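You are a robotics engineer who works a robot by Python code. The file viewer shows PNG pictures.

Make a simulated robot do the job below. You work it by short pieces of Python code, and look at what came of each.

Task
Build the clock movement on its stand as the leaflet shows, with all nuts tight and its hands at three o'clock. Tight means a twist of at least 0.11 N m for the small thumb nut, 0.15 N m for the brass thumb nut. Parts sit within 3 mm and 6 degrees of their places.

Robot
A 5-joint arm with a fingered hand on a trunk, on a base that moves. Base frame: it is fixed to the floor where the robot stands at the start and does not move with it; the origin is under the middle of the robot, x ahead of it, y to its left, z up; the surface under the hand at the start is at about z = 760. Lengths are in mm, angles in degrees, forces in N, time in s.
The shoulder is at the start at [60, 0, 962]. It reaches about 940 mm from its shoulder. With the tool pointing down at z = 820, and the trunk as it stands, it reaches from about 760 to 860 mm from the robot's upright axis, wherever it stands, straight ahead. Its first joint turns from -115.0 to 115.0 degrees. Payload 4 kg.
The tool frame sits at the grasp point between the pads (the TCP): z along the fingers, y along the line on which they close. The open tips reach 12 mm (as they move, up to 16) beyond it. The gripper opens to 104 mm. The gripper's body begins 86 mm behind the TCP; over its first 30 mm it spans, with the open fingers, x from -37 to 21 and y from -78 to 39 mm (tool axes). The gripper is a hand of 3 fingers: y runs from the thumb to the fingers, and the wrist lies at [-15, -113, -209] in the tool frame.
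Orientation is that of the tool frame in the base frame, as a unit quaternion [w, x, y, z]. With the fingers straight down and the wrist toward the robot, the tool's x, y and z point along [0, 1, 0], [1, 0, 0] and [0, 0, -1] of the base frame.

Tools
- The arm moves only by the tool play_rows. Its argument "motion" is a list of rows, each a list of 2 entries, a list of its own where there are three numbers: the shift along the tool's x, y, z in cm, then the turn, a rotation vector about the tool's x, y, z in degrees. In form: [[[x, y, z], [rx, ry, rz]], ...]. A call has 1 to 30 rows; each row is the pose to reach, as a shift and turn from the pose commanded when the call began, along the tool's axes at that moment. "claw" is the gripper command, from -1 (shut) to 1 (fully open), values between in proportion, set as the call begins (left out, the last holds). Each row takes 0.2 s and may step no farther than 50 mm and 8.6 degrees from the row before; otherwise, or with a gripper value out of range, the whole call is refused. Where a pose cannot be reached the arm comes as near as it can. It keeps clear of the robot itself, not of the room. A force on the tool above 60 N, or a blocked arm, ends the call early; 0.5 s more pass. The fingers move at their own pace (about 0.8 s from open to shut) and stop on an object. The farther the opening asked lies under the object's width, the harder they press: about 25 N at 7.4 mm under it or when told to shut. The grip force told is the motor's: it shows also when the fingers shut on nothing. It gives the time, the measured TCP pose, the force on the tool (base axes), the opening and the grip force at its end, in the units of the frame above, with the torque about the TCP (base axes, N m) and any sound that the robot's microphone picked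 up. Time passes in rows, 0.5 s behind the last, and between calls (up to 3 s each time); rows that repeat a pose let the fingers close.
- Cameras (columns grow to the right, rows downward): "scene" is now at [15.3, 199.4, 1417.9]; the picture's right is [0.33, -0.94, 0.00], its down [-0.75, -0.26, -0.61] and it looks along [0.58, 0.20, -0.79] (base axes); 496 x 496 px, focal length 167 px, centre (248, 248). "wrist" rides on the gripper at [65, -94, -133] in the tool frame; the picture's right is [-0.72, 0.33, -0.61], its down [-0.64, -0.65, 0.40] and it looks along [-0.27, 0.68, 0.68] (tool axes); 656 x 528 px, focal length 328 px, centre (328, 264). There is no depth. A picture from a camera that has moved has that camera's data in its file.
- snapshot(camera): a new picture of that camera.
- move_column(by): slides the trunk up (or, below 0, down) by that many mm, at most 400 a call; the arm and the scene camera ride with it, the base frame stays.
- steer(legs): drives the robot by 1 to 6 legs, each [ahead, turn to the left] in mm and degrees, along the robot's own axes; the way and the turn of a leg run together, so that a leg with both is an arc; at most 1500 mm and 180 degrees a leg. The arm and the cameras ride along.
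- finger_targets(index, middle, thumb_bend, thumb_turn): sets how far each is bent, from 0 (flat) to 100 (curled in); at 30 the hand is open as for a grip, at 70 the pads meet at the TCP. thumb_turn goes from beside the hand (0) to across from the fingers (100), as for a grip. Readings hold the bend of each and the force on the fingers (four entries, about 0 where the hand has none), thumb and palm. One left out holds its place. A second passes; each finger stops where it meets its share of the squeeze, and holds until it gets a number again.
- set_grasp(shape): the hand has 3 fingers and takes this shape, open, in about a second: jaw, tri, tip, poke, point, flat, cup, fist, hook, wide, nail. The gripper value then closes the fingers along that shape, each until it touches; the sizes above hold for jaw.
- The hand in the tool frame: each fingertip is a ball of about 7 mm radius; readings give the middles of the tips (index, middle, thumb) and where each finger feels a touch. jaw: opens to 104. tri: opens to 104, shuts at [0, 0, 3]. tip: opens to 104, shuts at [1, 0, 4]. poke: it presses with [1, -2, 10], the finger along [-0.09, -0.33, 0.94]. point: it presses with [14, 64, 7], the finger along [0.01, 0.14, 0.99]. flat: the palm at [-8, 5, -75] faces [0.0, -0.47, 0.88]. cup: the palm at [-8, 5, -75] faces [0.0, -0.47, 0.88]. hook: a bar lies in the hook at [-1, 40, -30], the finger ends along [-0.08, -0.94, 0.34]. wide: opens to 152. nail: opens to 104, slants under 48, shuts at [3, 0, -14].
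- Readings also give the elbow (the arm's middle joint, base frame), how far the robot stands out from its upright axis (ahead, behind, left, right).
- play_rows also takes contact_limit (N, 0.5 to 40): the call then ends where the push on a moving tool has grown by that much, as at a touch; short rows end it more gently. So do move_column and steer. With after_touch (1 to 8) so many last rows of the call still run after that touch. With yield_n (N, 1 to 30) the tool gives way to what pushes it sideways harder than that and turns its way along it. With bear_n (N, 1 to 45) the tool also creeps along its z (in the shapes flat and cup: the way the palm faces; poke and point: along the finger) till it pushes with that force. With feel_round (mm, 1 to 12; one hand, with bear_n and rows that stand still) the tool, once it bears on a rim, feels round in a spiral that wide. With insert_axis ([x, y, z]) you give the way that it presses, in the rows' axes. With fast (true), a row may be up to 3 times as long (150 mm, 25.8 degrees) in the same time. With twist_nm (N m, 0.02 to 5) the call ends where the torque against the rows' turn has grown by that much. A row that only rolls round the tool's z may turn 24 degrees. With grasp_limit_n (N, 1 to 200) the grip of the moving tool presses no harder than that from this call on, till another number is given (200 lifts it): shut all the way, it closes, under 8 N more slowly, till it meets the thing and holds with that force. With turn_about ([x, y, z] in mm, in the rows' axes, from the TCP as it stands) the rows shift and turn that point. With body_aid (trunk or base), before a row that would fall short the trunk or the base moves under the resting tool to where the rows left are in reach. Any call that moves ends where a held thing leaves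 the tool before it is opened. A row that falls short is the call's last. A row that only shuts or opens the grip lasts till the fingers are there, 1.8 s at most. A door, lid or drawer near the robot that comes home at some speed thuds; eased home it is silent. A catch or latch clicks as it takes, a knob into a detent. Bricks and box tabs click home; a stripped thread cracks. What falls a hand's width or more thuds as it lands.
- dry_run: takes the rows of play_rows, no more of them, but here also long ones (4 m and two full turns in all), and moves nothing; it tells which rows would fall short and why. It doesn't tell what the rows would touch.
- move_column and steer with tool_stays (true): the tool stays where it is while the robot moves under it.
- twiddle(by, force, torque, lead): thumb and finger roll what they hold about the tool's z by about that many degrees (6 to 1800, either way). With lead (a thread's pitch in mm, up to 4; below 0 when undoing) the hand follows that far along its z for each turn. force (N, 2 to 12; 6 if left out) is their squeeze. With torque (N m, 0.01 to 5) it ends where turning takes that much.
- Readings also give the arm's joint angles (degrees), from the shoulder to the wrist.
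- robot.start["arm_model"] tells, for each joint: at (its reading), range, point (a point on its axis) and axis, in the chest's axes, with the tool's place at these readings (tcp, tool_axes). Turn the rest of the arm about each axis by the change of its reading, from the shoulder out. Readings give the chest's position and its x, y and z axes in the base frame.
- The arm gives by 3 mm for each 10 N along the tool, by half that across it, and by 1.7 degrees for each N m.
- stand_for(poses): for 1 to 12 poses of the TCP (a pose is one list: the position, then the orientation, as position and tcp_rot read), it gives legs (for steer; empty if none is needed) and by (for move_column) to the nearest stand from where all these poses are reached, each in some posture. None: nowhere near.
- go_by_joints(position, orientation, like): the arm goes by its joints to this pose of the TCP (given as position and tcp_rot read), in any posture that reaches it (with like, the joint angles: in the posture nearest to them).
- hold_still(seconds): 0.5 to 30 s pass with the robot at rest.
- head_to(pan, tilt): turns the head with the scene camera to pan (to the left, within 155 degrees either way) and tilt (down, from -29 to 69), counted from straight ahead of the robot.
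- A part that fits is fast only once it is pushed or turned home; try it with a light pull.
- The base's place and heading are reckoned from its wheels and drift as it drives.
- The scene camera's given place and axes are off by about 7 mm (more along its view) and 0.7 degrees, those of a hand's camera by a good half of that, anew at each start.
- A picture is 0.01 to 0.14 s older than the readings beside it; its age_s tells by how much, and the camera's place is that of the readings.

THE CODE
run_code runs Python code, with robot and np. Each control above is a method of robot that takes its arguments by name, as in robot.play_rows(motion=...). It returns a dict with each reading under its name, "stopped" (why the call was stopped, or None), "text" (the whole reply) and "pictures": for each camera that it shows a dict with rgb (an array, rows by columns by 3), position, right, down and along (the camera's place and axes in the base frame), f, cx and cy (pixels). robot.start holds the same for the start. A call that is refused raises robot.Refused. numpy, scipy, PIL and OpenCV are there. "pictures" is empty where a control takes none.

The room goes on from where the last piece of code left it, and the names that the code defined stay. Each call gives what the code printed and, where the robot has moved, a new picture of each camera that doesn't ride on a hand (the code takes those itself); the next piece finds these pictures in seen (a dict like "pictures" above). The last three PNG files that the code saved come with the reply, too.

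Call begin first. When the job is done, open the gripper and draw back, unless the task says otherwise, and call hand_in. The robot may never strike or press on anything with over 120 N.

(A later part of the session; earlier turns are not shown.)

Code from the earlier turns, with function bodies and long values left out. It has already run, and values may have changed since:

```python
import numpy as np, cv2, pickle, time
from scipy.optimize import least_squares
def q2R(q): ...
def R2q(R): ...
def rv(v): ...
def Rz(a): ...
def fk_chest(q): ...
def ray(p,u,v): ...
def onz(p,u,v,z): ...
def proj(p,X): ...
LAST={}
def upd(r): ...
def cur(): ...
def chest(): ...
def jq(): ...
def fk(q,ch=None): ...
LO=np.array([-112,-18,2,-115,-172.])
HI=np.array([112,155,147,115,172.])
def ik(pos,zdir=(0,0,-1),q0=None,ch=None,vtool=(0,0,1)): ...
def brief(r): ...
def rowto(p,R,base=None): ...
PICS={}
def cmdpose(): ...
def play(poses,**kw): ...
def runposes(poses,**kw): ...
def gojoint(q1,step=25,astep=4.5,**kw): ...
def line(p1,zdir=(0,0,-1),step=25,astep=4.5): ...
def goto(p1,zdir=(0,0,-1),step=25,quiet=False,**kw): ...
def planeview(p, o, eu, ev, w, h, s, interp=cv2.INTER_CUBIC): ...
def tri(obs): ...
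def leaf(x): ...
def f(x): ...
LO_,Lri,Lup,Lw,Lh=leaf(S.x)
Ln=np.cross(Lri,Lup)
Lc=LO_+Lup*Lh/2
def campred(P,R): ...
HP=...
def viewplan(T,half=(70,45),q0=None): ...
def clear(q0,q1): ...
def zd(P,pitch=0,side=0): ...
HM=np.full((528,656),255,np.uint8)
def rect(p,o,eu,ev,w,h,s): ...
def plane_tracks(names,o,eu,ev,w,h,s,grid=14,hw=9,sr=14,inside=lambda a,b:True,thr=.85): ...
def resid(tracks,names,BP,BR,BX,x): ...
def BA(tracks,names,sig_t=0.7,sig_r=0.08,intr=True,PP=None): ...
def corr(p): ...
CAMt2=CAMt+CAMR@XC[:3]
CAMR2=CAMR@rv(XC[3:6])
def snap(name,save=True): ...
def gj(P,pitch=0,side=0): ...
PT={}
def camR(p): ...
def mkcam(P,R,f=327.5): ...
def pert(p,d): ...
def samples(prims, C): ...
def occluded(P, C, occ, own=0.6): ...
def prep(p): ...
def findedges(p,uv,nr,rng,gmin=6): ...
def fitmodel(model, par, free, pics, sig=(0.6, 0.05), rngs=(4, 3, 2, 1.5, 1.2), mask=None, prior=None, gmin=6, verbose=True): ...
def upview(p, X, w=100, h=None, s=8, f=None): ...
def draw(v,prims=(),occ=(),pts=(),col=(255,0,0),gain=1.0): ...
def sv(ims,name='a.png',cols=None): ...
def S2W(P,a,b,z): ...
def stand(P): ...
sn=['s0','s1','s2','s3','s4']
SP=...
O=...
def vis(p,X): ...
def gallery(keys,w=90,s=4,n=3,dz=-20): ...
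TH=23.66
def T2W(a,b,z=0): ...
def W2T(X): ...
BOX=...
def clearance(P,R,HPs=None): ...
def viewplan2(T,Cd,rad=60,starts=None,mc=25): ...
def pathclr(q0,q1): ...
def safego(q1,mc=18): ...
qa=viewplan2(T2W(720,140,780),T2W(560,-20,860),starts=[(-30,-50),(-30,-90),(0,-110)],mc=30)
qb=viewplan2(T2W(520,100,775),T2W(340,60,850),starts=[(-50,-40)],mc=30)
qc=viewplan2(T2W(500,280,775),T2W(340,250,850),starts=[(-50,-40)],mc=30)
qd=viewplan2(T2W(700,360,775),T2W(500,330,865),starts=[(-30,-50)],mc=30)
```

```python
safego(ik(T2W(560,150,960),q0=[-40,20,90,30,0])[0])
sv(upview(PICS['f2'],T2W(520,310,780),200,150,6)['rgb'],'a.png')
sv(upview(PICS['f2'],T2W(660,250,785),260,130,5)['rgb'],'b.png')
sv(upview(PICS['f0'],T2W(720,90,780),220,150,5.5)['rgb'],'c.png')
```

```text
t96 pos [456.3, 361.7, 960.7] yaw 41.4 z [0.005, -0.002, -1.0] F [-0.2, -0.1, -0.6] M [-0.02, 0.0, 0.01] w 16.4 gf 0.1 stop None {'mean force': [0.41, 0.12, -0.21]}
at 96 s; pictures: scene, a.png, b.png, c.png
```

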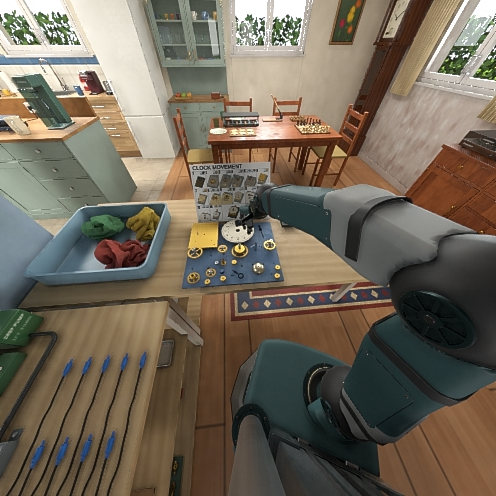

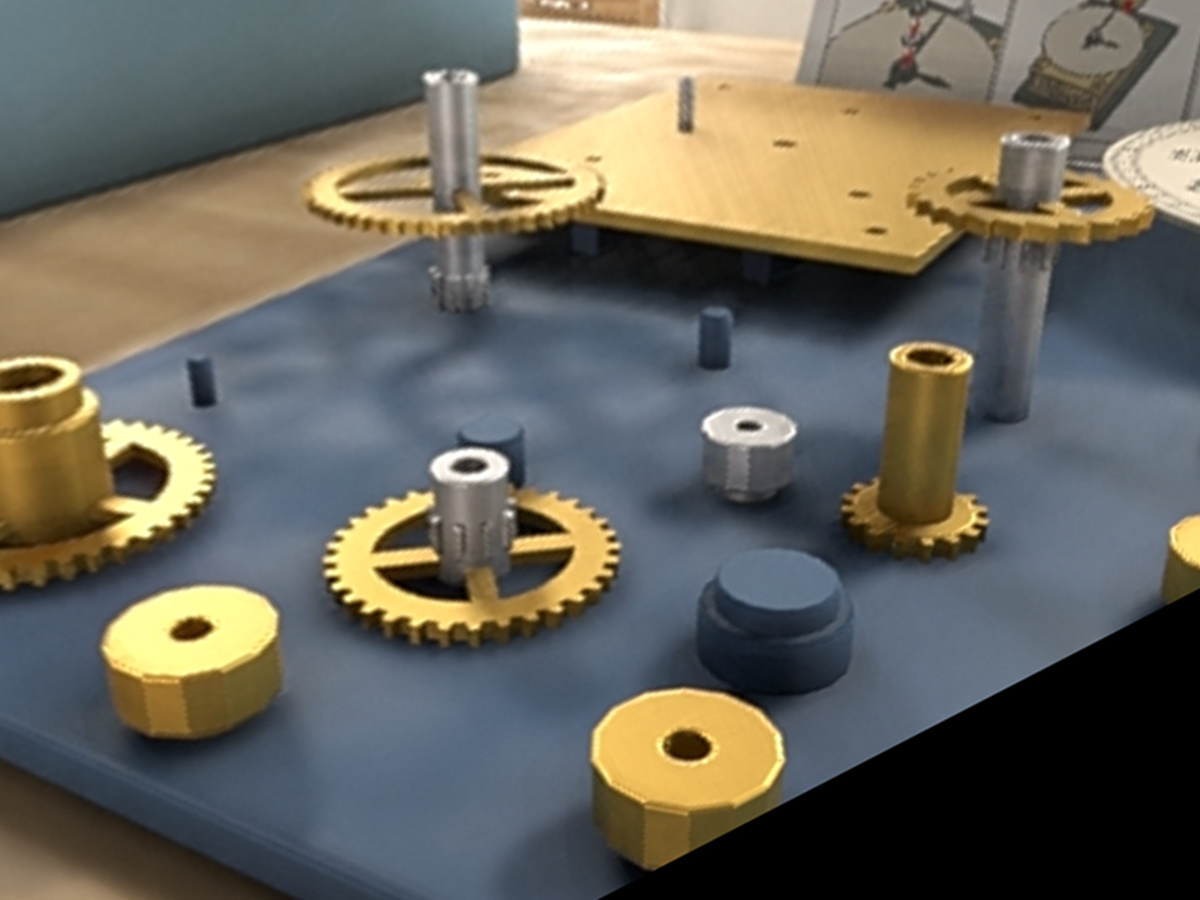

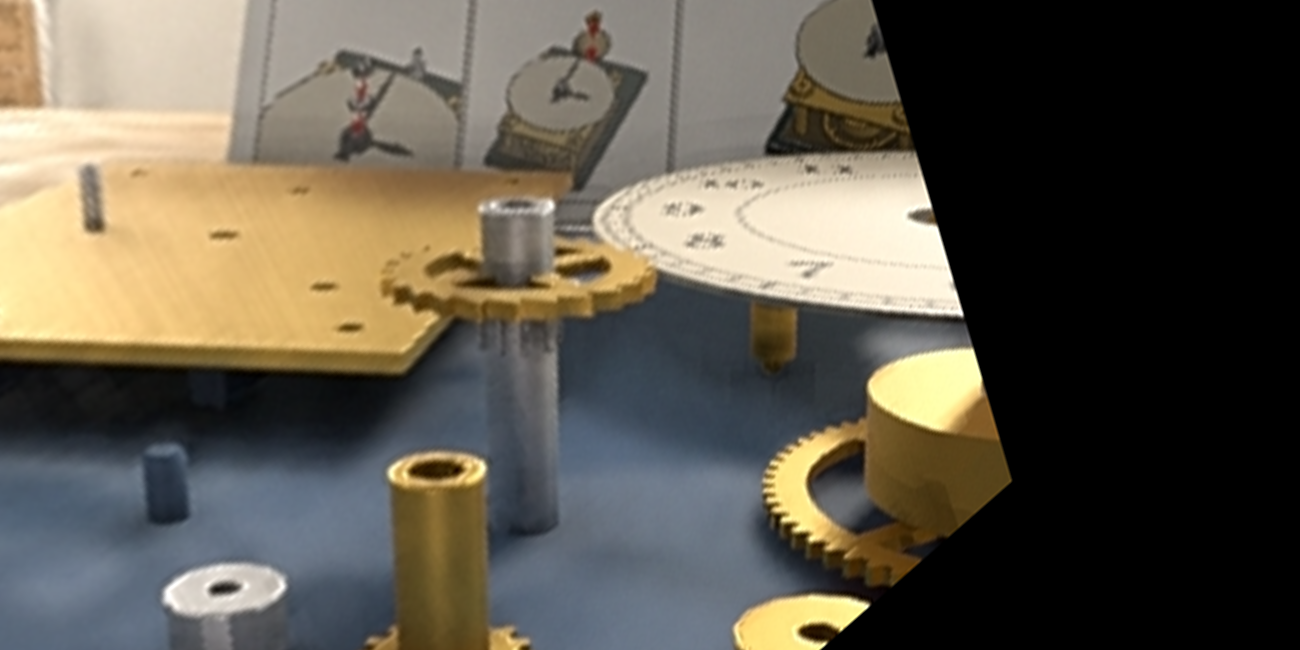

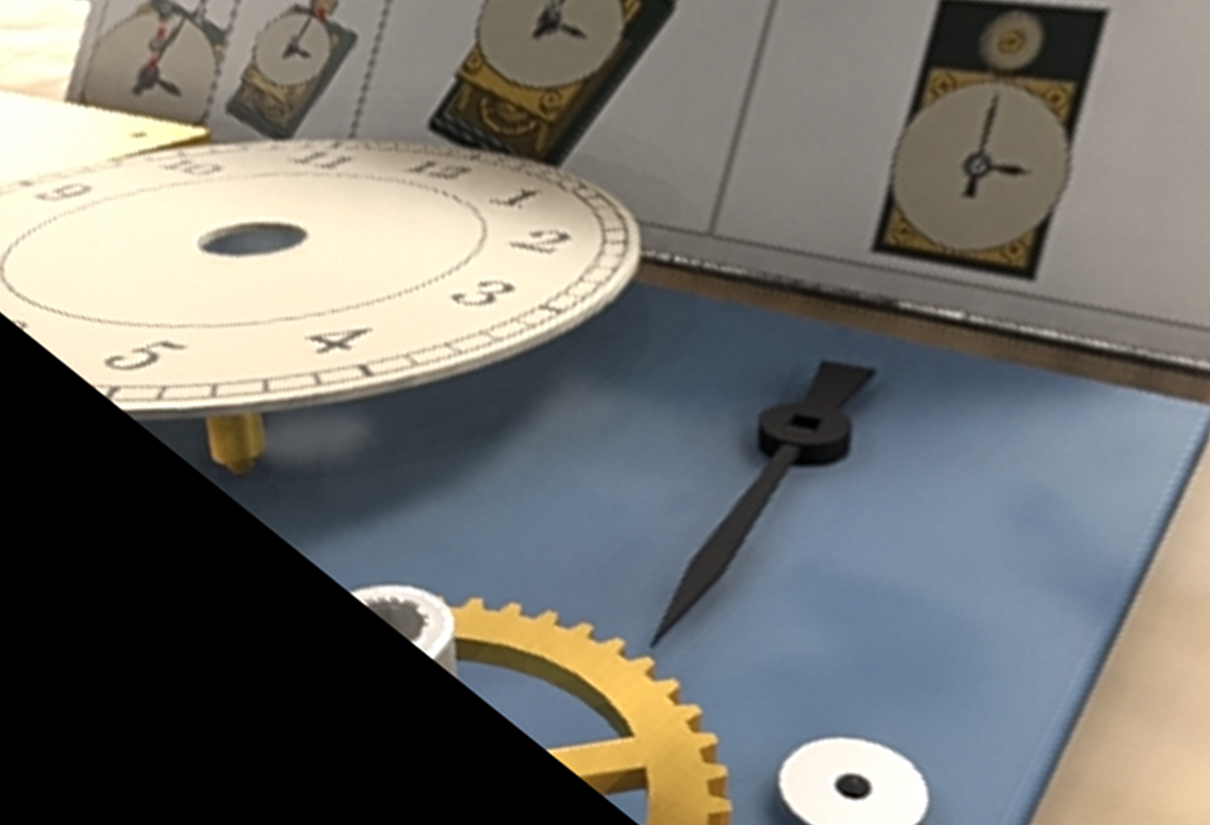

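```python
MN=['v0','v1','m0','m1','m2','m3','m4','m5','m6','m7','m8','m9','L0','L1','L2']
def pv(X,names=MN): return [PICS[n] for n in names if vis(PICS[n],np.array(X,float))]
def pose_of(P):
    R=rv([P.get('rx',0),P.get('ry',0),0])@Rz(P.get('th',0)); return np.array([P['x'],P['y'],P['z']]),R
def plate(P):
    o,R=pose_of(P); W=lambda a,b,z=0:o+R@np.array([a,b,z],float); pr=[]
    c=[(P['A'],P['B']),(-P['A'],P['B']),(-P['A'],-P['B']),(P['A'],-P['B'])]
    for k in range(4): pr.append(('seg',W(*c[k]),W(*c[(k+1)%4]),25))
    for i in(-1,1):
        for j in(-1,1): pr.append(('circ',W(75*i,55*j),P['rh'],8,R))
    pr.append(('circ',W(0,0),P['rc'],8,R))
    for a,b in[(P['f1a'],P['f1b']),(P['f1a'],-P['f1b']),(P['f3a'],0)]: pr.append(('circ',W(a,b),P['rf'],8,R))
    pr.append(('cyl',W(P['sa'],P['sb'],1),W(P['sa'],P['sb'],P['sh']-1),P['sr'],5)); pr.append(('far',W(P['sa'],P['sb'],P['sh']),P['sr'],4,R))
    return pr,[]
c=(PT['plFR']+PT['plBL']+PT['plBR']+PT['plFL'])/4
for nm,o in dict(c=[('v1',136,211),('m6',245,127),('m7',62,21)],f1=[('v1',67,191),('m6',181,100)],f2=[('v1',116,256),('m6',227,177),('m7',45,82)],f3=[('v1',179,196),('m6',287,116),('m7',124,7)],h=[('v1',95,281),('m6',208,203),('m7',20,114)]).items():
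    X,e=tri(o); print(nm,Rz(-23.7)@(X-c),X,np.abs(e).max())
PL=dict(x=c[0],y=c[1],z=786,th=23.7,A=90,B=70,rh=3,rc=3.5,rf=3,f1a=-48,f1b=41,f3a=55,sa=0,sb=32,sh=16,sr=2)
PL,cs=fitmodel(plate,PL,list(PL),pv(c),sig=(0.2,0.03),mask=HM)
def dial(P):
    o,R=pose_of(P); return [('circ',o,P['r'],60,R),('circ',o,P['rh'],20,R)],[]
DI=dict(x=591.5,y=463.4,z=792.5,r=82,rh=11)
DI,cs2=fitmodel(dial,DI,list(DI),pv(PT['dial']),sig=(0.2,0.03),mask=HM,rngs=(6,4,3,2,1.5))
p=PICS['m7']; sv(planeview(p,[DI['x'],DI['y'],DI['z']],T2W(0,-1),T2W(-1,0),190,190,5),'a.png')
sv(draw(upview(PICS['m6'],c,240,200,5),*plate(PL)),'b.png')
```

```text
c [-1.84 -1.73  3.15] [513.26 618.59 788.43] 1.0
f1 [-44.1   42.17  -3.01] [456.91 641.81 782.27] 0.2
f2 [-45.8  -39.84   0.06] [488.32 566.03 785.34] 0.3
f3 [54.75 -0.57  1.27] [564.61 642.41 786.55] 1.1
h [-75.18 -55.11  -0.11] [467.55 540.24 785.17] 0.7
n 825 med 0.09 x=513.89(0.14) y=620.91(0.17) z=784.78(0.22) th=23.80(0.03) A=90.23(0.07) B=70.25(0.06) rh=2.54(0.05) rc=3.48(0.09) rf=2.53(0.05) f1a=-44.97(0.10) f1b=40.00(0.09) f3a=54.94(0.17) sa=-0.13(0.25) sb=33.09(0.21) sh=16.43(0.41) sr=2.35(0.07)
n 685 med 0.17 x=592.01(0.12) y=463.18(0.10) z=792.75(0.20) r=82.76(0.06) rh=11.42(0.04)
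at 96 s; pictures: a.png, b.png
```

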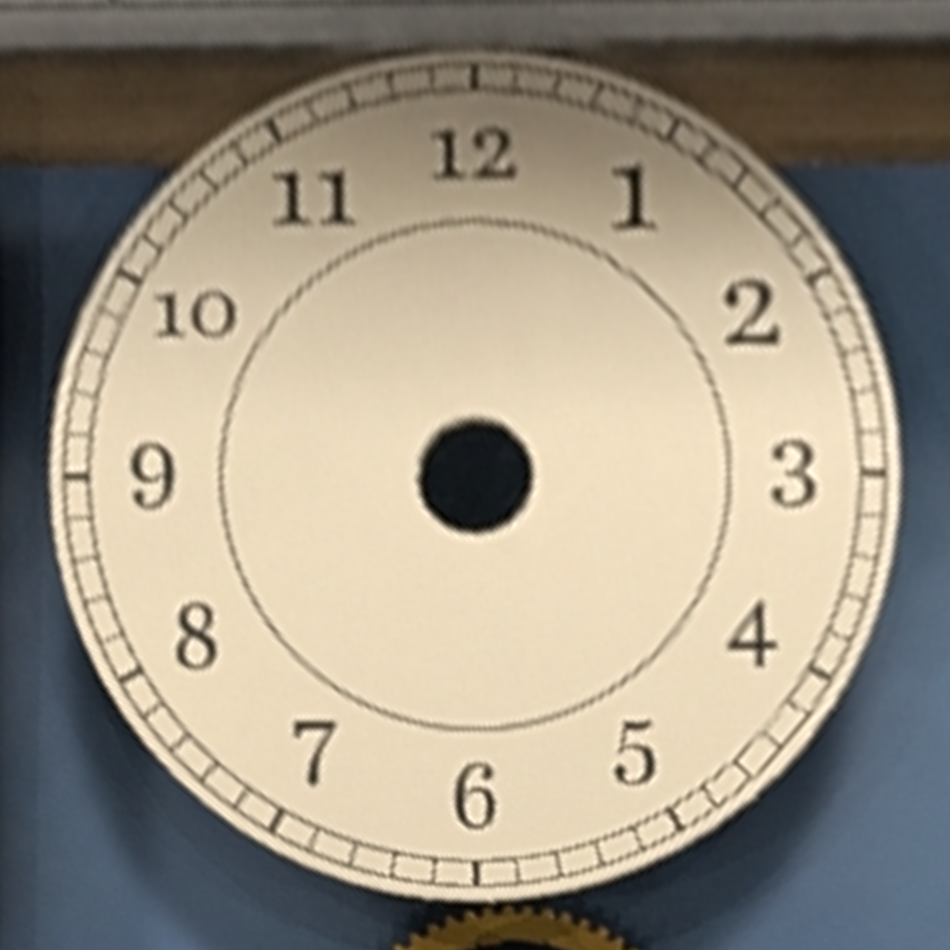

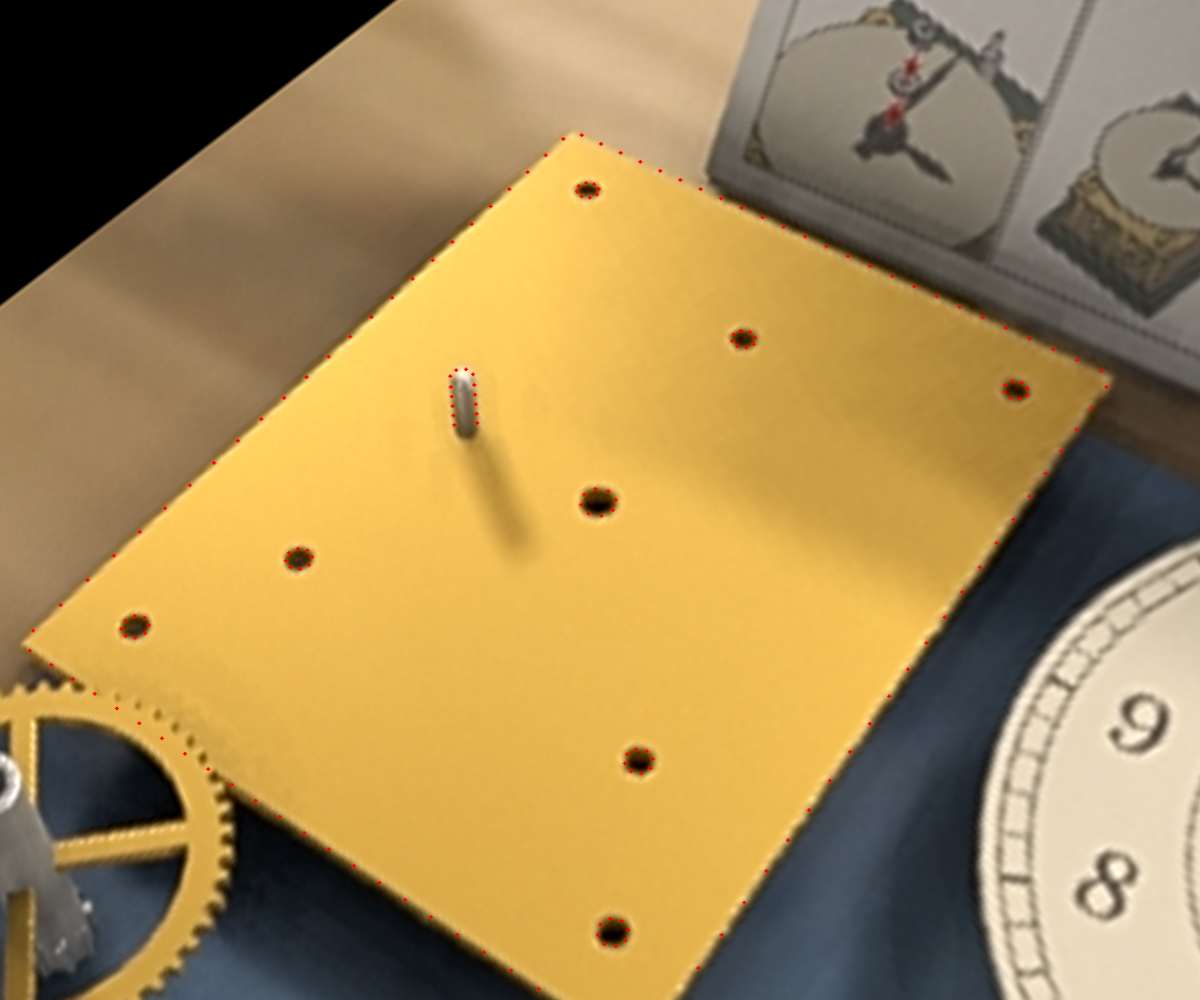

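```python
safego(ik(T2W(480,0,1080),q0=[-20,0,90,50,0])[0])
FT={}
for b in (0,5,10,15,20,30,40,50,60):
    r=upd(robot.finger_targets(index=b,middle=b,thumb_bend=b,thumb_turn=100)); r=upd(robot.hold_still(seconds=0.5))
    FT[b]=np.array(r['fingertips']); print(b,r['bend'],r['fingertips'],r['grip_width'])
    if b in(0,15,30,60): snap('h%d'%b,save=False)
sv([PICS['h%d'%b]['rgb'] for b in(0,15,30,60)],'a.png',2)
print(r['text'])
```

```text
t99 pos [442.1, 195.4, 1079.5] yaw 24.9 z [0.001, 0.002, -1.0] F [0.1, 0.8, -0.5] M [0.01, 0.02, 0.01] w 16.4 gf 0.2 stop None {'mean force': [0.24, 0.18, 0.23]}
0 [21.0, 12.0, 0.0, 95.0] [[9.2, 71.1, -2.8], [-11.3, 89.6, -6.2], [2.2, -78.6, -7.0]] 134.1
5 [3.0, 5.0, 9.0, 97.0] [[11.1, 93.4, -20.3], [-11.4, 100.3, -12.9], [1.9, -76.6, -6.6]] 155.3
10 [11.0, 10.0, 15.0, 99.0] [[9.9, 85.1, -12.6], [-10.9, 92.8, -6.9], [0.9, -75.6, -5.1]] 146.1
15 [15.0, 15.0, 19.0, 96.0] [[8.3, 78.9, -8.0], [-9.9, 84.9, -3.4], [1.3, -72.2, -3.7]] 136.3
20 [20.0, 20.0, 22.0, 97.0] [[7.9, 72.0, -3.3], [-11.7, 77.2, -0.6], [0.2, -68.7, -1.0]] 124.3
30 [30.0, 30.0, 34.0, 97.0] [[5.6, 58.0, 4.0], [-11.0, 59.2, 4.2], [0.4, -58.7, 2.1]] 103.1
40 [30.0, 40.0, 42.0, 98.0] [[5.6, 58.0, 4.0], [-11.5, 46.0, 3.4], [0.1, -47.7, 3.6]] 91.0
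50 [47.0, 50.0, 52.0, 100.0] [[6.0, 35.7, 5.0], [-10.5, 32.5, 3.7], [0.5, -33.3, 3.9]] 54.9
60 [60.0, 60.0, 61.0, 100.0] [[6.6, 19.4, 4.5], [-11.0, 20.2, 4.2], [-0.7, -21.4, 4.0]] 26.6
clock: 112.4
position: [442.1, 195.5, 1079.4]
tcp_rot: [0.0, 0.538, 0.843, 0.001]
ft_force: [-0.2, 0.2, 1.0]
mean force: [0.16, 0.22, -0.09]
moment: [0.01, 0.0, -0.02]
grip_width: 26.6
grip_force: 0.1
shape: fingers
bend: [60.0, 60.0, 61.0, 100.0]
finger forces: [0.0, 0.0, 0.0, 0.0, 0.1, 0.0]
fingertips: [[6.6, 19.4, 4.5], [-11.0, 20.2, 4.2], [-0.7, -21.4, 4.0]]
joint angles: [-25.0, -13.4, 0.0, 111.3, 0.0, 45.0, 0.2]
elbow: [19.7, -18.3, 1301.1]
trunk travel left (down, up): [-475.0, 515.0]
robot x, y, heading: [0.6, 0.0, 0.1]
stands out: [502.0, 286.0, 326.0, 326.0]
chest position: [0.3, -0.3, 961.1]
chest axes: [[1.0, 0.0, 0.0], [0.0, 1.0, -0.0001], [0.0, 0.0001, 1.0]]
head pan, tilt: [19.1, 52.0]
at 112 s; pictures: scene, a.png
```

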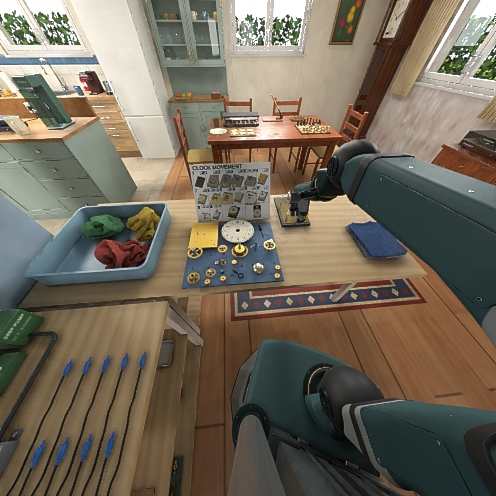

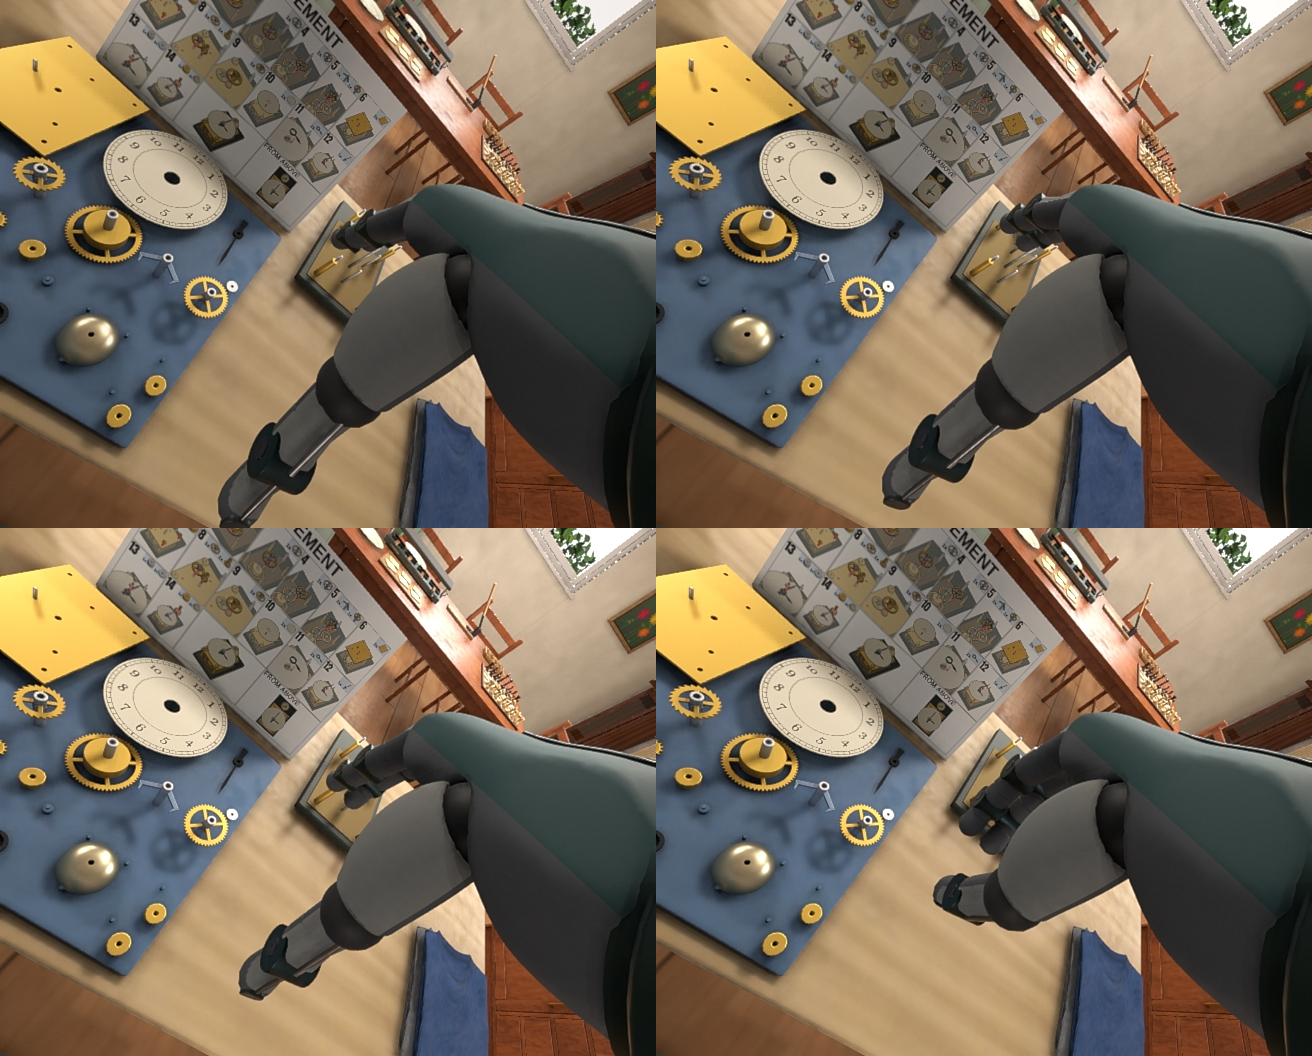

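```python
for tt in (100,100,100,80,60,40,20,0):
    r=upd(robot.finger_targets(index=0,middle=0,thumb_bend=0,thumb_turn=tt)); r=upd(robot.hold_still(seconds=1))
    f=np.array(r['fingertips']); print(tt,r['bend'],r['fingertips'],r['grip_width'],np.linalg.norm(f[:2]-f[2],axis=1))
def claw(c,n=5,**kw):
    return play([cmdpose()]*n,claw=c,**kw)
SH={}
for sh in ('wide','tri','tip','nail','jaw'):
    r=upd(robot.set_grasp(shape=sh)); 
    for c in (1,0,-0.5,-0.8,-1):
        r=claw(c,6,grasp_limit_n=8); print(sh,c,r['bend'],r['fingertips'],r['grip_width'],r['grip_force'])
        if c in(1,-0.5,-0.8): snap('h_%s%.1f'%(sh,c),save=False)
    claw(0)
sv([PICS['h_%s%.1f'%(sh,c)]['rgb'][170:,200:500] for c in (-0.5,-0.8) for sh in ('tri','tip','nail','jaw')],'a.png',4)
```

```text
100 [0.0, 3.0, 2.0, 94.0] [[11.9, 95.8, -25.2], [-10.7, 102.5, -17.3], [1.7, -77.6, -7.3]] 159.8 [174.62 180.8 ]
100 [0.0, 0.0, 2.0, 94.0] [[11.9, 95.8, -25.2], [-10.8, 106.3, -18.2], [1.7, -77.6, -7.3]] 159.9 [174.62 184.65]
100 [0.0, 0.0, 2.0, 94.0] [[11.9, 95.8, -25.2], [-10.8, 106.3, -18.2], [1.7, -77.6, -7.3]] 159.9 [174.62 184.65]
80 [0.0, 0.0, 2.0, 76.0] [[11.9, 95.8, -25.2], [-10.8, 106.3, -18.2], [32.1, -79.1, -11.4]] 162.0 [176.6  190.42]
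60 [0.0, 0.0, 1.0, 57.0] [[11.9, 95.8, -25.2], [-10.8, 106.3, -18.2], [59.2, -76.3, -23.2]] 163.6 [178.49 195.62]
40 [0.0, 0.0, 4.0, 40.0] [[11.9, 95.8, -25.2], [-10.8, 106.3, -18.2], [81.8, -70.3, -41.4]] 166.1 [180.94 200.75]
20 [0.0, 0.0, 6.0, 19.0] [[11.9, 95.8, -25.2], [-10.8, 106.3, -18.2], [99.3, -56.8, -62.7]] 165.1 [179.81 201.75]
0 [0.0, 0.0, 0.0, 1.0] [[11.9, 95.8, -25.2], [-10.8, 106.3, -18.2], [107.1, -46.8, -89.9]] 168.8 [183.26 206.11]
wide 1 [14.0, 16.0, 0.0, 100.0] [[6.6, 83.3, -13.7], [-10.5, 83.7, -13.2], [-0.2, -84.1, -15.1]] 151.6 0.0
wide 0 [41.0, 41.0, 40.0, 99.0] [[5.8, 43.4, 3.8], [-11.2, 45.4, 4.1], [-0.1, -46.3, 2.6]] 77.3 0.1
wide -0.5 [55.0, 55.0, 56.0, 100.0] [[6.0, 26.7, 4.7], [-11.6, 26.3, 4.1], [-0.5, -27.0, 2.7]] 37.4 0.1
wide -0.8 [64.0, 64.0, 65.0, 100.0] [[6.0, 14.4, 3.9], [-11.0, 15.5, 3.8], [0.4, -16.1, 2.8]] 13.6 0.1
wide -1 [70.0, 71.0, 70.0, 100.0] [[5.9, 4.4, 3.3], [-11.1, 1.4, 4.1], [-1.2, -4.4, 2.5]] 0.2 8.0
tri 1 [32.0, 30.0, 35.0, 97.0] [[9.0, 57.6, 2.6], [-9.6, 60.1, 3.2], [0.0, -60.0, 1.0]] 94.4 0.1
tri 0 [50.0, 50.0, 50.0, 100.0] [[8.0, 32.4, 4.1], [-9.5, 34.4, 4.0], [0.0, -33.7, 2.2]] 52.1 0.0
tri -0.5 [60.0, 60.0, 60.0, 100.0] [[7.3, 20.4, 4.0], [-9.1, 20.5, 4.3], [0.2, -20.5, 2.8]] 26.1 0.0
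tri -0.8 [66.0, 66.0, 66.0, 100.0] [[8.1, 12.1, 4.3], [-9.4, 12.0, 4.0], [0.1, -13.2, 3.0]] 10.0 0.1
tri -1 [70.0, 71.0, 70.0, 100.0] [[8.8, 5.4, 4.1], [-9.1, 3.7, 2.6], [0.3, -3.2, 1.8]] 0.1 7.3
tip 1 [31.0, 93.0, 34.0, 97.0] [[0.1, 57.3, 3.2], [-8.7, -3.5, -47.2], [-0.2, -59.6, 1.0]] 95.8 0.1
tip 0 [50.0, 93.0, 50.0, 100.0] [[-0.4, 33.1, 4.7], [-8.7, -3.5, -47.2], [-1.0, -33.4, 2.6]] 51.9 0.1
tip -0.5 [60.0, 93.0, 60.0, 100.0] [[1.0, 19.2, 3.3], [-8.7, -3.5, -47.2], [-1.0, -20.8, 3.7]] 28.2 0.0
tip -0.8 [65.0, 93.0, 66.0, 100.0] [[1.2, 12.4, 4.5], [-9.2, -4.5, -47.5], [0.8, -12.8, 2.6]] 10.6 0.0
tip -1 [70.0, 100.0, 70.0, 100.0] [[2.6, 5.3, 4.0], [-8.7, -2.4, -58.4], [0.2, -4.1, 2.4]] 0.0 8.0
nail 1 [31.0, 93.0, 34.0, 98.0] [[0.1, 56.4, 3.3], [-9.2, -3.8, -47.1], [-0.2, -58.8, 2.1]] 95.6 0.1
nail 0 [57.0, 93.0, 38.0, 100.0] [[-0.2, 32.7, -10.4], [-9.2, -3.8, -47.1], [-0.5, -34.3, -12.3]] 51.5 0.1
nail -0.5 [71.0, 93.0, 50.0, 100.0] [[2.4, 20.6, -14.8], [-9.2, -3.8, -47.1], [1.0, -21.4, -15.0]] 26.7 0.1
nail -0.8 [74.0, 93.0, 50.0, 100.0] [[2.8, 12.3, -13.6], [-9.2, -3.8, -47.1], [1.6, -13.2, -14.8]] 11.9 0.1
nail -1 [77.0, 100.0, 50.0, 100.0] [[5.1, 2.9, -13.5], [-8.9, -2.6, -58.0], [2.9, -8.1, -16.0]] 0.0 7.9
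jaw 1 [30.0, 30.0, 10.0, 98.0] [[5.5, 58.5, 2.5], [-10.1, 59.1, 4.3], [0.0, -58.9, 0.7]] 99.8 0.1
jaw 0 [50.0, 50.0, 51.0, 100.0] [[5.7, 32.3, 3.9], [-11.8, 33.6, 4.9], [-0.3, -34.1, 2.2]] 51.9 0.1
jaw -0.5 [61.0, 60.0, 60.0, 100.0] [[5.4, 19.5, 4.0], [-10.6, 20.7, 4.3], [-0.1, -20.6, 3.1]] 26.6 0.1
jaw -0.8 [65.0, 66.0, 65.0, 100.0] [[6.7, 11.5, 3.4], [-11.6, 13.1, 4.1], [-0.2, -13.7, 2.7]] 11.1 0.2
jaw -1 [70.0, 71.0, 70.0, 100.0] [[5.6, 2.5, 3.9], [-11.3, 2.5, 2.2], [-0.6, -4.6, 1.6]] 0.1 7.3
at 197 s; pictures: scene, a.png
```

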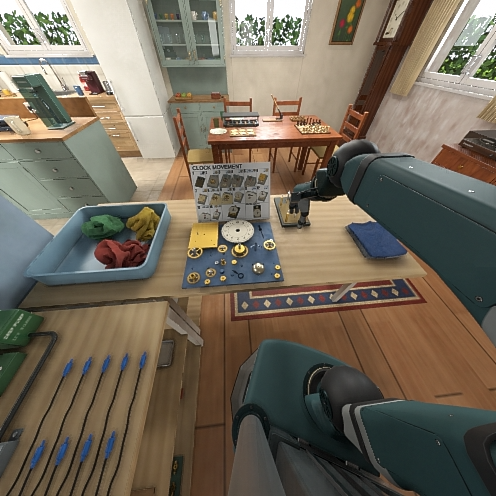

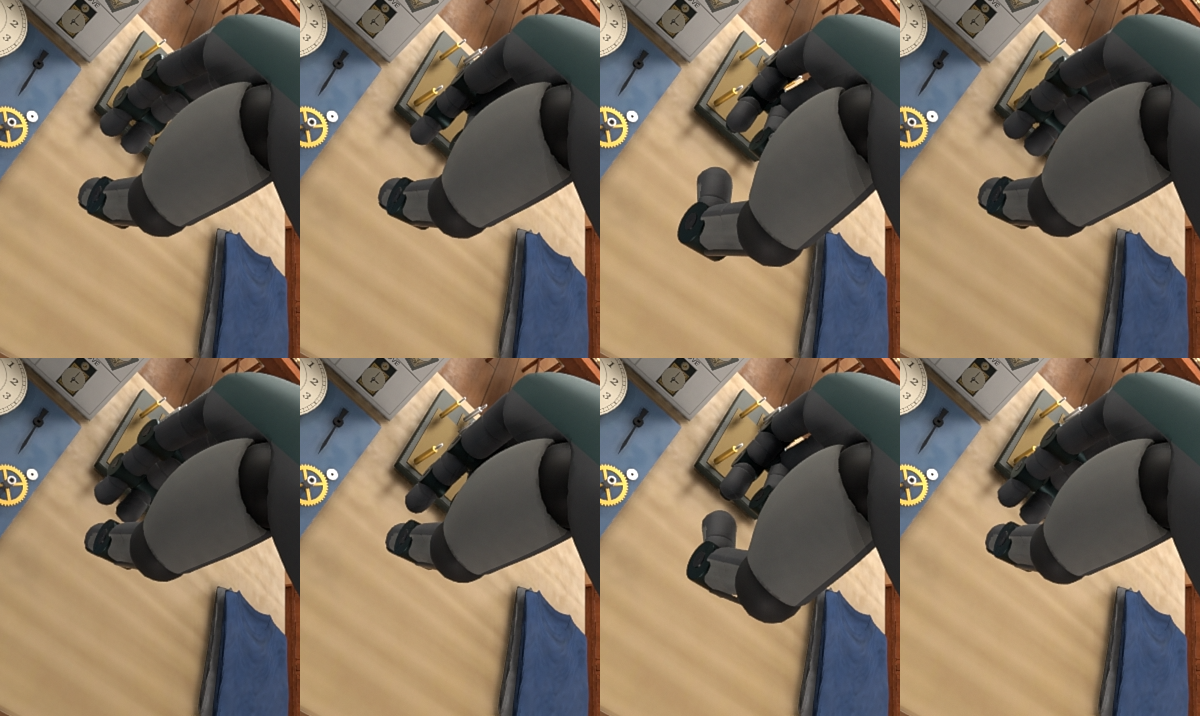

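```python
Cs=np.array(seen['scene']['position']); print(Cs)
def f(q,des):
    P,R=fk(q); return np.r_[R.T@(Cs-P)-des,0.02*q[4]]
sols=[]
rs=np.random.RandomState(0)
for des in ([260,0,-30],[-260,0,-30]):
    for k in range(25):
        S=least_squares(f,rs.uniform(LO+10,HI-10)*[0.3,.3,1,1,1],bounds=(np.r_[-45,LO[1:]+4],np.r_[60,HI[1:]-4]),args=(np.array(des),))
        sols.append((round(S.cost),des[0],tuple(S.x.round(0)),tuple(fk(S.x)[0].round(0)),tuple(S.fun[:3].round())))
for s_ in sorted(set(sols))[:10]: print([np.array(a) for a in s_])
```

```text
[  15.8  199.3 1418.5]
[array(0), array(260), array([ -34.,   24.,    6., -111.,   50.]), array([ 109.,   77., 1630.]), array([ 0.,  0., -0.])]
[array(0), array(260), array([-23., -14.,   6., 110., -40.]), array([ 148.,   25., 1562.]), array([-0., -0.,  0.])]
[array(1), array(260), array([ -39.,  -14.,  125., -111.,   52.]), array([ 275.,  224., 1442.]), array([-0.,  0., -0.])]
[array(2), array(-260), array([  60.,  -14.,   31., -105., -108.]), array([ -79.,  164., 1660.]), array([-0.,  0., -0.])]
[array(2), array(-260), array([  60.,  -14.,   31., -105., -108.]), array([ -78.,  164., 1660.]), array([-0.,  0., -0.])]
[array(3), array(-260), array([-45., -14.,  22., 102., 131.]), array([ 194.,  157., 1606.]), array([-0., -0.,  0.])]
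[array(3), array(-260), array([-45., -14.,  23., 101., 131.]), array([ 193.,  156., 1606.]), array([-0., -0.,  0.])]
[array(3), array(-260), array([-45., -14.,  23., 102., 131.]), array([ 193.,  157., 1606.]), array([-0., -0.,  0.])]
[array(3), array(-260), array([-45., -13.,  22., 102., 131.]), array([ 194.,  157., 1606.]), array([-0., -0.,  0.])]
[array(3), array(-260), array([-45., -12.,  20., 103., 131.]), array([ 195.,  158., 1605.]), array([-0., -0.,  0.])]
at 197 s; pictures: none, as the robot has not moved
```

```python
q=np.array([-39.,-14,125,-111,52]); print(pathclr(jq(),q))
r=gojoint(q); brief(r); 
P,R=fk(jq()); d=P+R@[0,0,-30]-Cs; pan=np.degrees(np.arctan2(d[1],d[0])); tilt=-np.degrees(np.arcsin(d[2]/np.linalg.norm(d)))
upd(robot.head_to(pan=float(pan),tilt=float(tilt)))
HS={}
def side(name,lab=None):
    r=upd(robot.hold_still(seconds=0.7)); P,R=fk(jq())
    ps=[robot.snapshot(camera='scene')['pictures']['scene'] for i in range(2)]; p=dict(ps[0]); p['rgb']=np.mean([a['rgb'] for a in ps],0).astype(np.uint8)
    im=planeview(p,P+R@[0,0,-45],R[:,1],R[:,2],220,150,2.8).copy()
    for f_ in r['fingertips']:
        u=(np.array([f_[1],f_[2]+45])+[110,75])*2.8; cv2.circle(im,(int(u[0]),int(u[1])),2,(255,0,0),-1)
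    cv2.putText(im,name+' '+str(r['bend']),(3,14),0,0.5,(255,255,0)); HS[name]=(p,P,R,dict(LAST)); print(name,r['bend'],r['fingertips']); return im
ims=[]
for sh,c in [('jaw',-0.77),('jaw',0.3),('wide',0.85),('tip',-0.77),('nail',-0.6),('hook',1)]:
    upd(robot.set_grasp(shape=sh)); claw(c); ims.append(side(sh+str(c)))
sv(ims,'a.png',2)
```

```text
243.2656431596315
t205 pos [277.9, 221.2, 1443.0] yaw -89.1 z [-0.008, 0.601, 0.799] F [0.6, -0.3, -0.5] M [-0.01, -0.02, 0.01] w 50.3 gf 0.1 stop None {"joints allow a turn about the tool's z of": [0.0, 0.0]}
jaw-0.77 [66.0, 65.0, 66.0, 100.0] [[5.5, 12.3, 3.9], [-10.9, 12.2, 4.5], [-0.3, -14.6, 3.4]]
jaw0.3 [43.0, 44.0, 44.0, 99.0] [[5.4, 40.9, 3.9], [-10.8, 41.7, 4.4], [0.6, -40.1, 3.2]]
wide0.85 [19.0, 20.0, 0.0, 100.0] [[5.8, 77.4, -9.2], [-11.1, 77.6, -7.7], [0.0, -78.1, -10.9]]
tip-0.77 [66.0, 93.0, 65.0, 100.0] [[0.3, 12.0, 3.9], [-9.7, -4.8, -48.6], [-0.4, -13.9, 3.3]]
nail-0.6 [72.0, 93.0, 50.0, 100.0] [[3.0, 17.7, -13.7], [-9.3, -3.3, -46.8], [2.1, -17.6, -14.3]]
hook1 [59.0, 53.0, 76.0, 14.0] [[8.2, 32.9, -17.0], [-9.6, 36.6, -10.1], [48.7, 48.5, -42.1]]
at 230 s; pictures: scene, a.png
```

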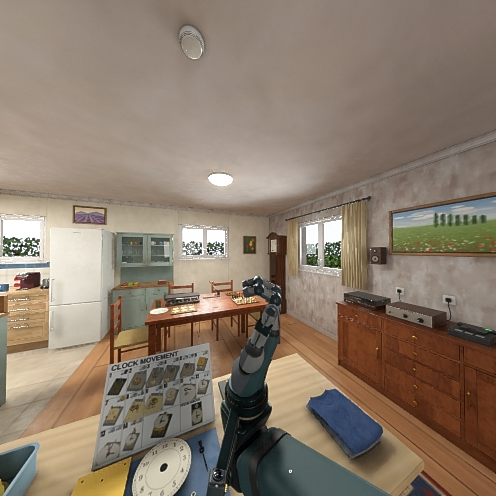

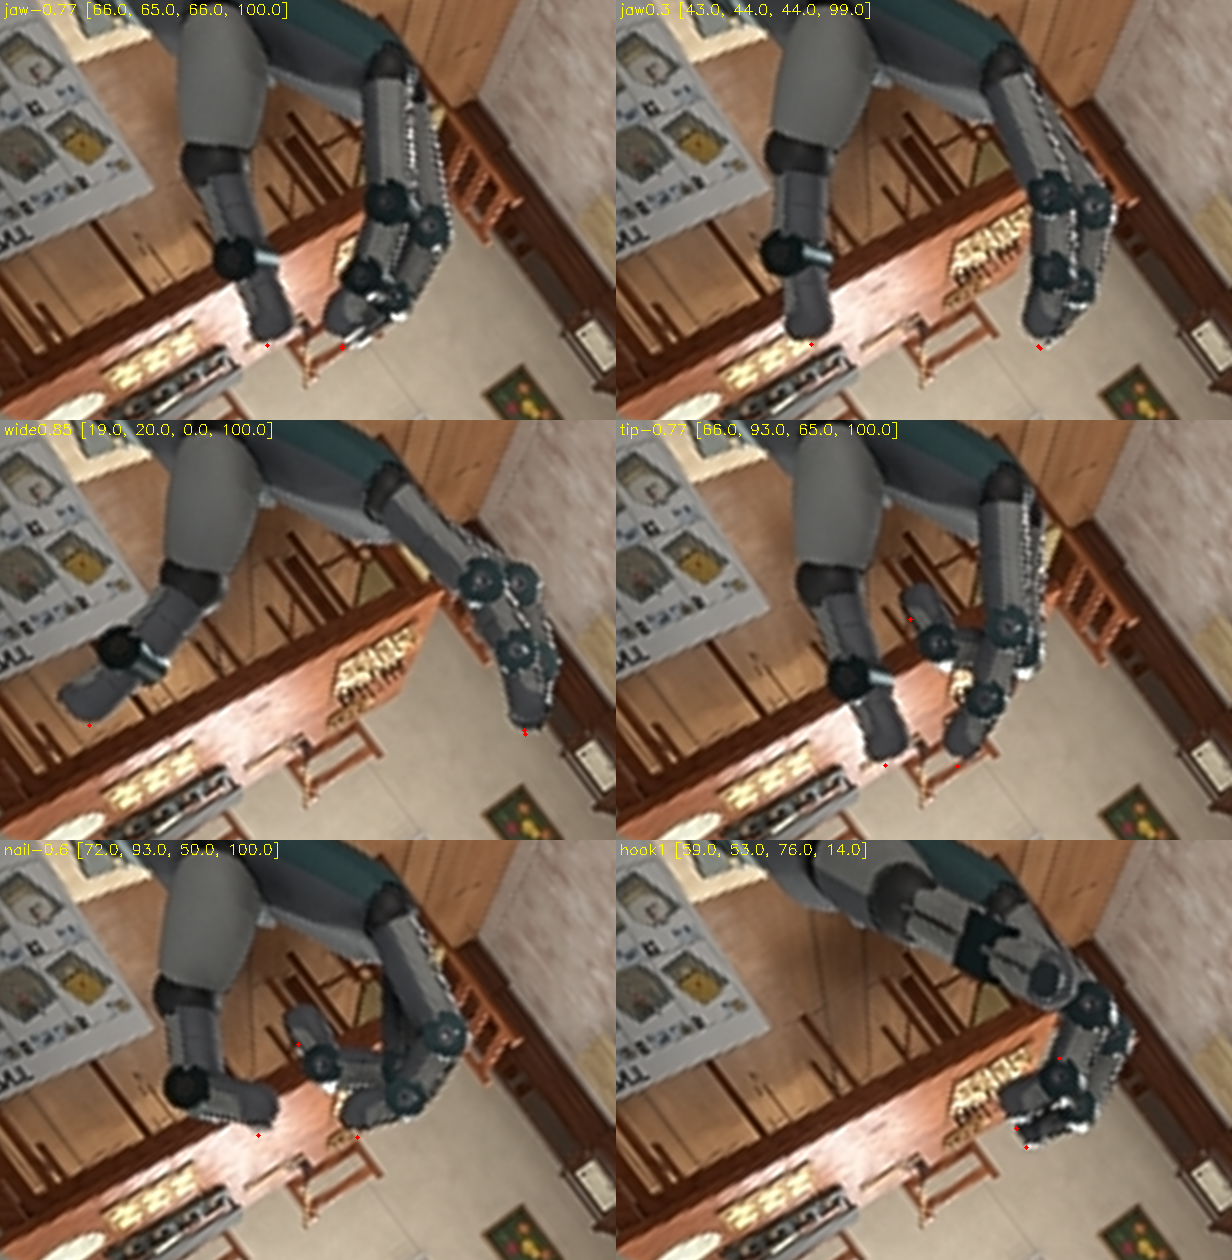

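```python
upd(robot.set_grasp(shape='jaw'))
ims=[]
for fb,tb in [(30,30),(45,78),(45,86),(45,100),(80,45),(90,45)]:
    for i in range(2): upd(robot.finger_targets(index=fb,middle=fb,thumb_bend=tb,thumb_turn=100))
    ims.append(side('f%d_t%d'%(fb,tb)))
sv(ims,'a.png',2)
```

```text
f30_t30 [30.0, 30.0, 29.0, 97.0] [[6.1, 59.0, 3.5], [-11.0, 58.7, 4.2], [0.4, -59.6, 1.1]]
f45_t78 [30.0, 45.0, 79.0, 100.0] [[6.5, 58.6, 3.5], [-10.6, 39.8, 4.8], [2.5, 3.0, 0.0]]
f45_t86 [45.0, 45.0, 85.0, 100.0] [[6.2, 40.2, 4.1], [-10.6, 39.8, 4.8], [5.2, 20.5, -14.0]]
f45_t100 [45.0, 45.0, 100.0, 61.0] [[6.6, 38.9, 4.1], [-10.6, 39.8, 4.8], [20.0, 24.4, -16.3]]
f80_t45 [79.0, 78.0, 51.0, 100.0] [[5.2, -10.5, -11.9], [-9.8, -4.3, -13.1], [-0.3, -41.0, 4.4]]
f90_t45 [87.0, 89.0, 34.0, 100.0] [[4.1, -16.9, -32.0], [-9.0, -13.8, -36.1], [2.5, -49.9, 3.0]]
at 250 s; pictures: scene, a.png
```

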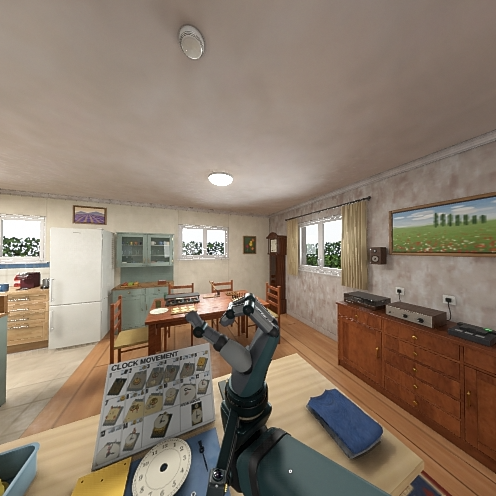

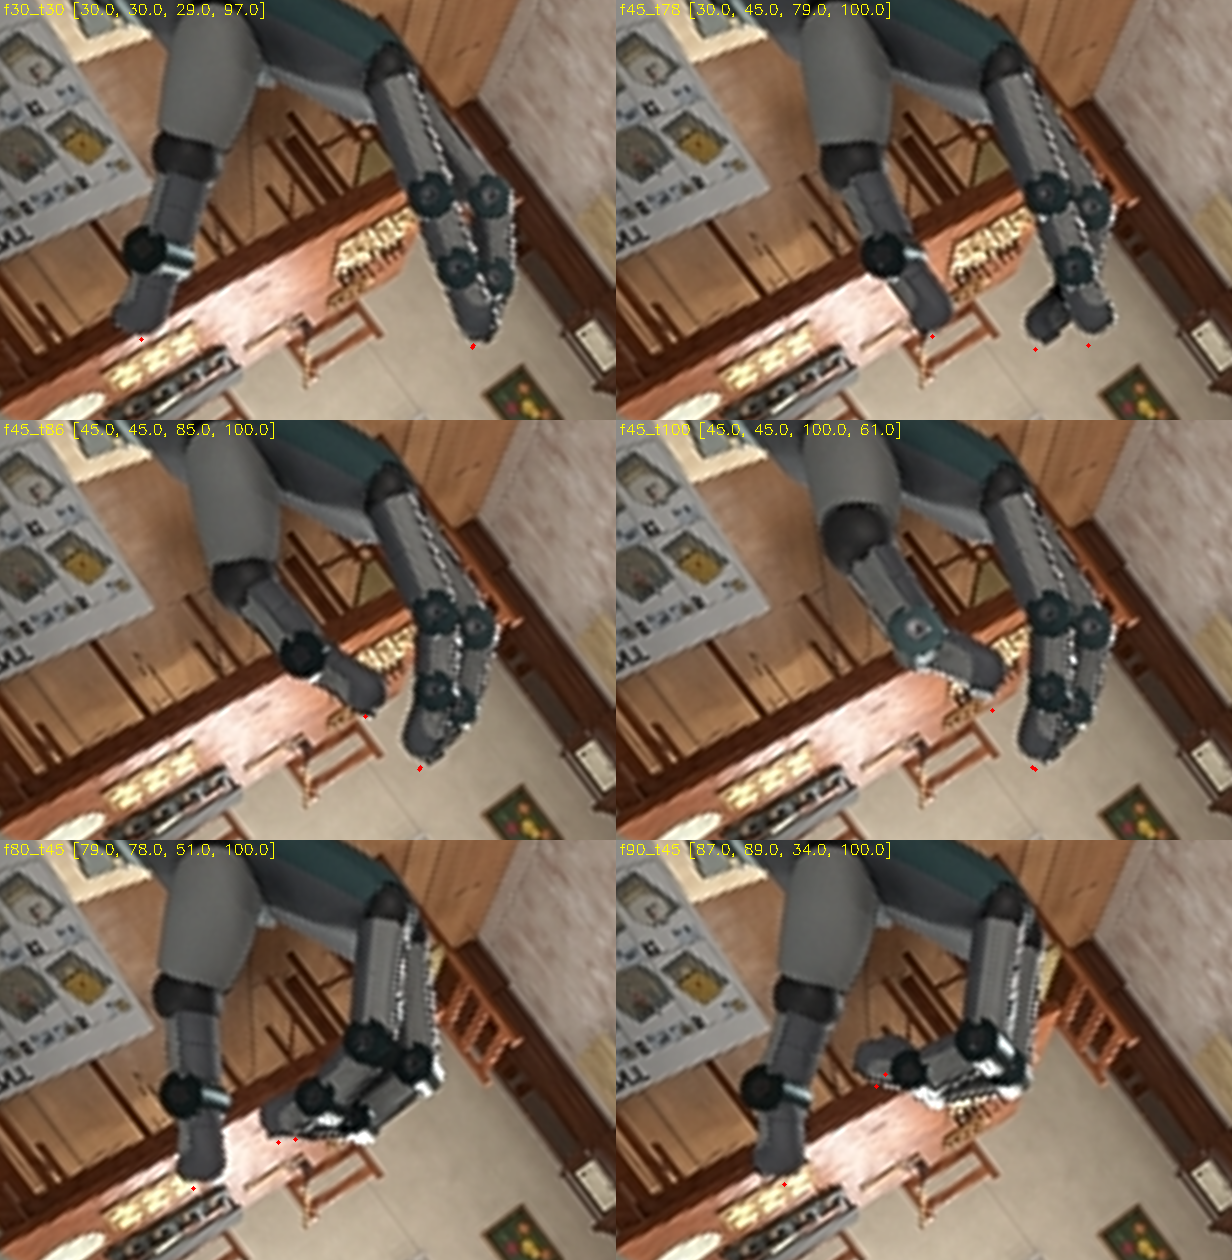

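```python
upd(robot.set_grasp(shape='jaw')); claw(-0.6)
upd(robot.head_to(pan=15,tilt=52))
gojoint(np.array([10.,0,90,50,0]))
q=viewplan2(np.array([50,50,550.]),np.array([450,-420,1000.]),rad=250,starts=[(60,150),(60,-150),(90,0),(90,90),(90,-90)],mc=80)
print(pathclr(jq(),q),fk(q)[0])
```

```text
[ 55.    52.49  59.35 104.44   0.  ] cam [ 243.62 -565.28 1000.  ] tcp [ 161.93 -479.85  872.13] z [-0.55  0.78 -0.29] clr 208 cost 0
165.59908025132654 [ 340.88 -374.53  872.13]
at 264 s; pictures: scene
```

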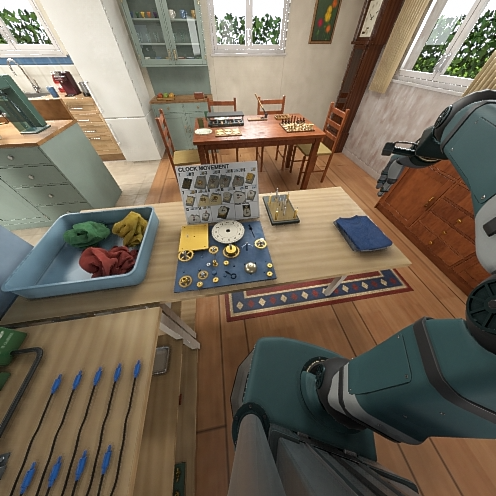

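```python
r=gojoint(q); r=upd(robot.hold_still(seconds=0.5)); brief(r); print(r['stands out']); p=snap('r0',save=False)
sv(upview(p,[130,100,520],1300,1400,0.7)['rgb'],'a.png')
r=gojoint(q+[25,0,0,0,0]); r=upd(robot.hold_still(seconds=0.5)); brief(r); print(r['stands out']); p=snap('r1')
sv(upview(p,[130,100,520],1300,1400,0.7)['rgb'],'b.png')
```

```text
t269 pos [342.1, -372.5, 872.5] yaw -55.4 z [-0.547, 0.786, -0.289] F [-0.4, 0.1, -0.2] M [0.0, -0.01, -0.02] w 20.3 gf 0.0 stop None {'mean force': [0.09, 0.13, -0.32]}
[488.0, 286.0, 326.0, 587.0]
t272 pos [157.6, -459.5, 869.4] yaw -79.6 z [-0.168, 0.944, -0.284] F [0.2, 0.0, -0.2] M [0.01, -0.03, -0.04] w 20.3 gf 0.2 stop None {'mean force': [0.01, 0.31, 0.24]}
[286.0, 286.0, 326.0, 687.0]
at 272 s; pictures: scene, a.png, r1.png, b.png
```

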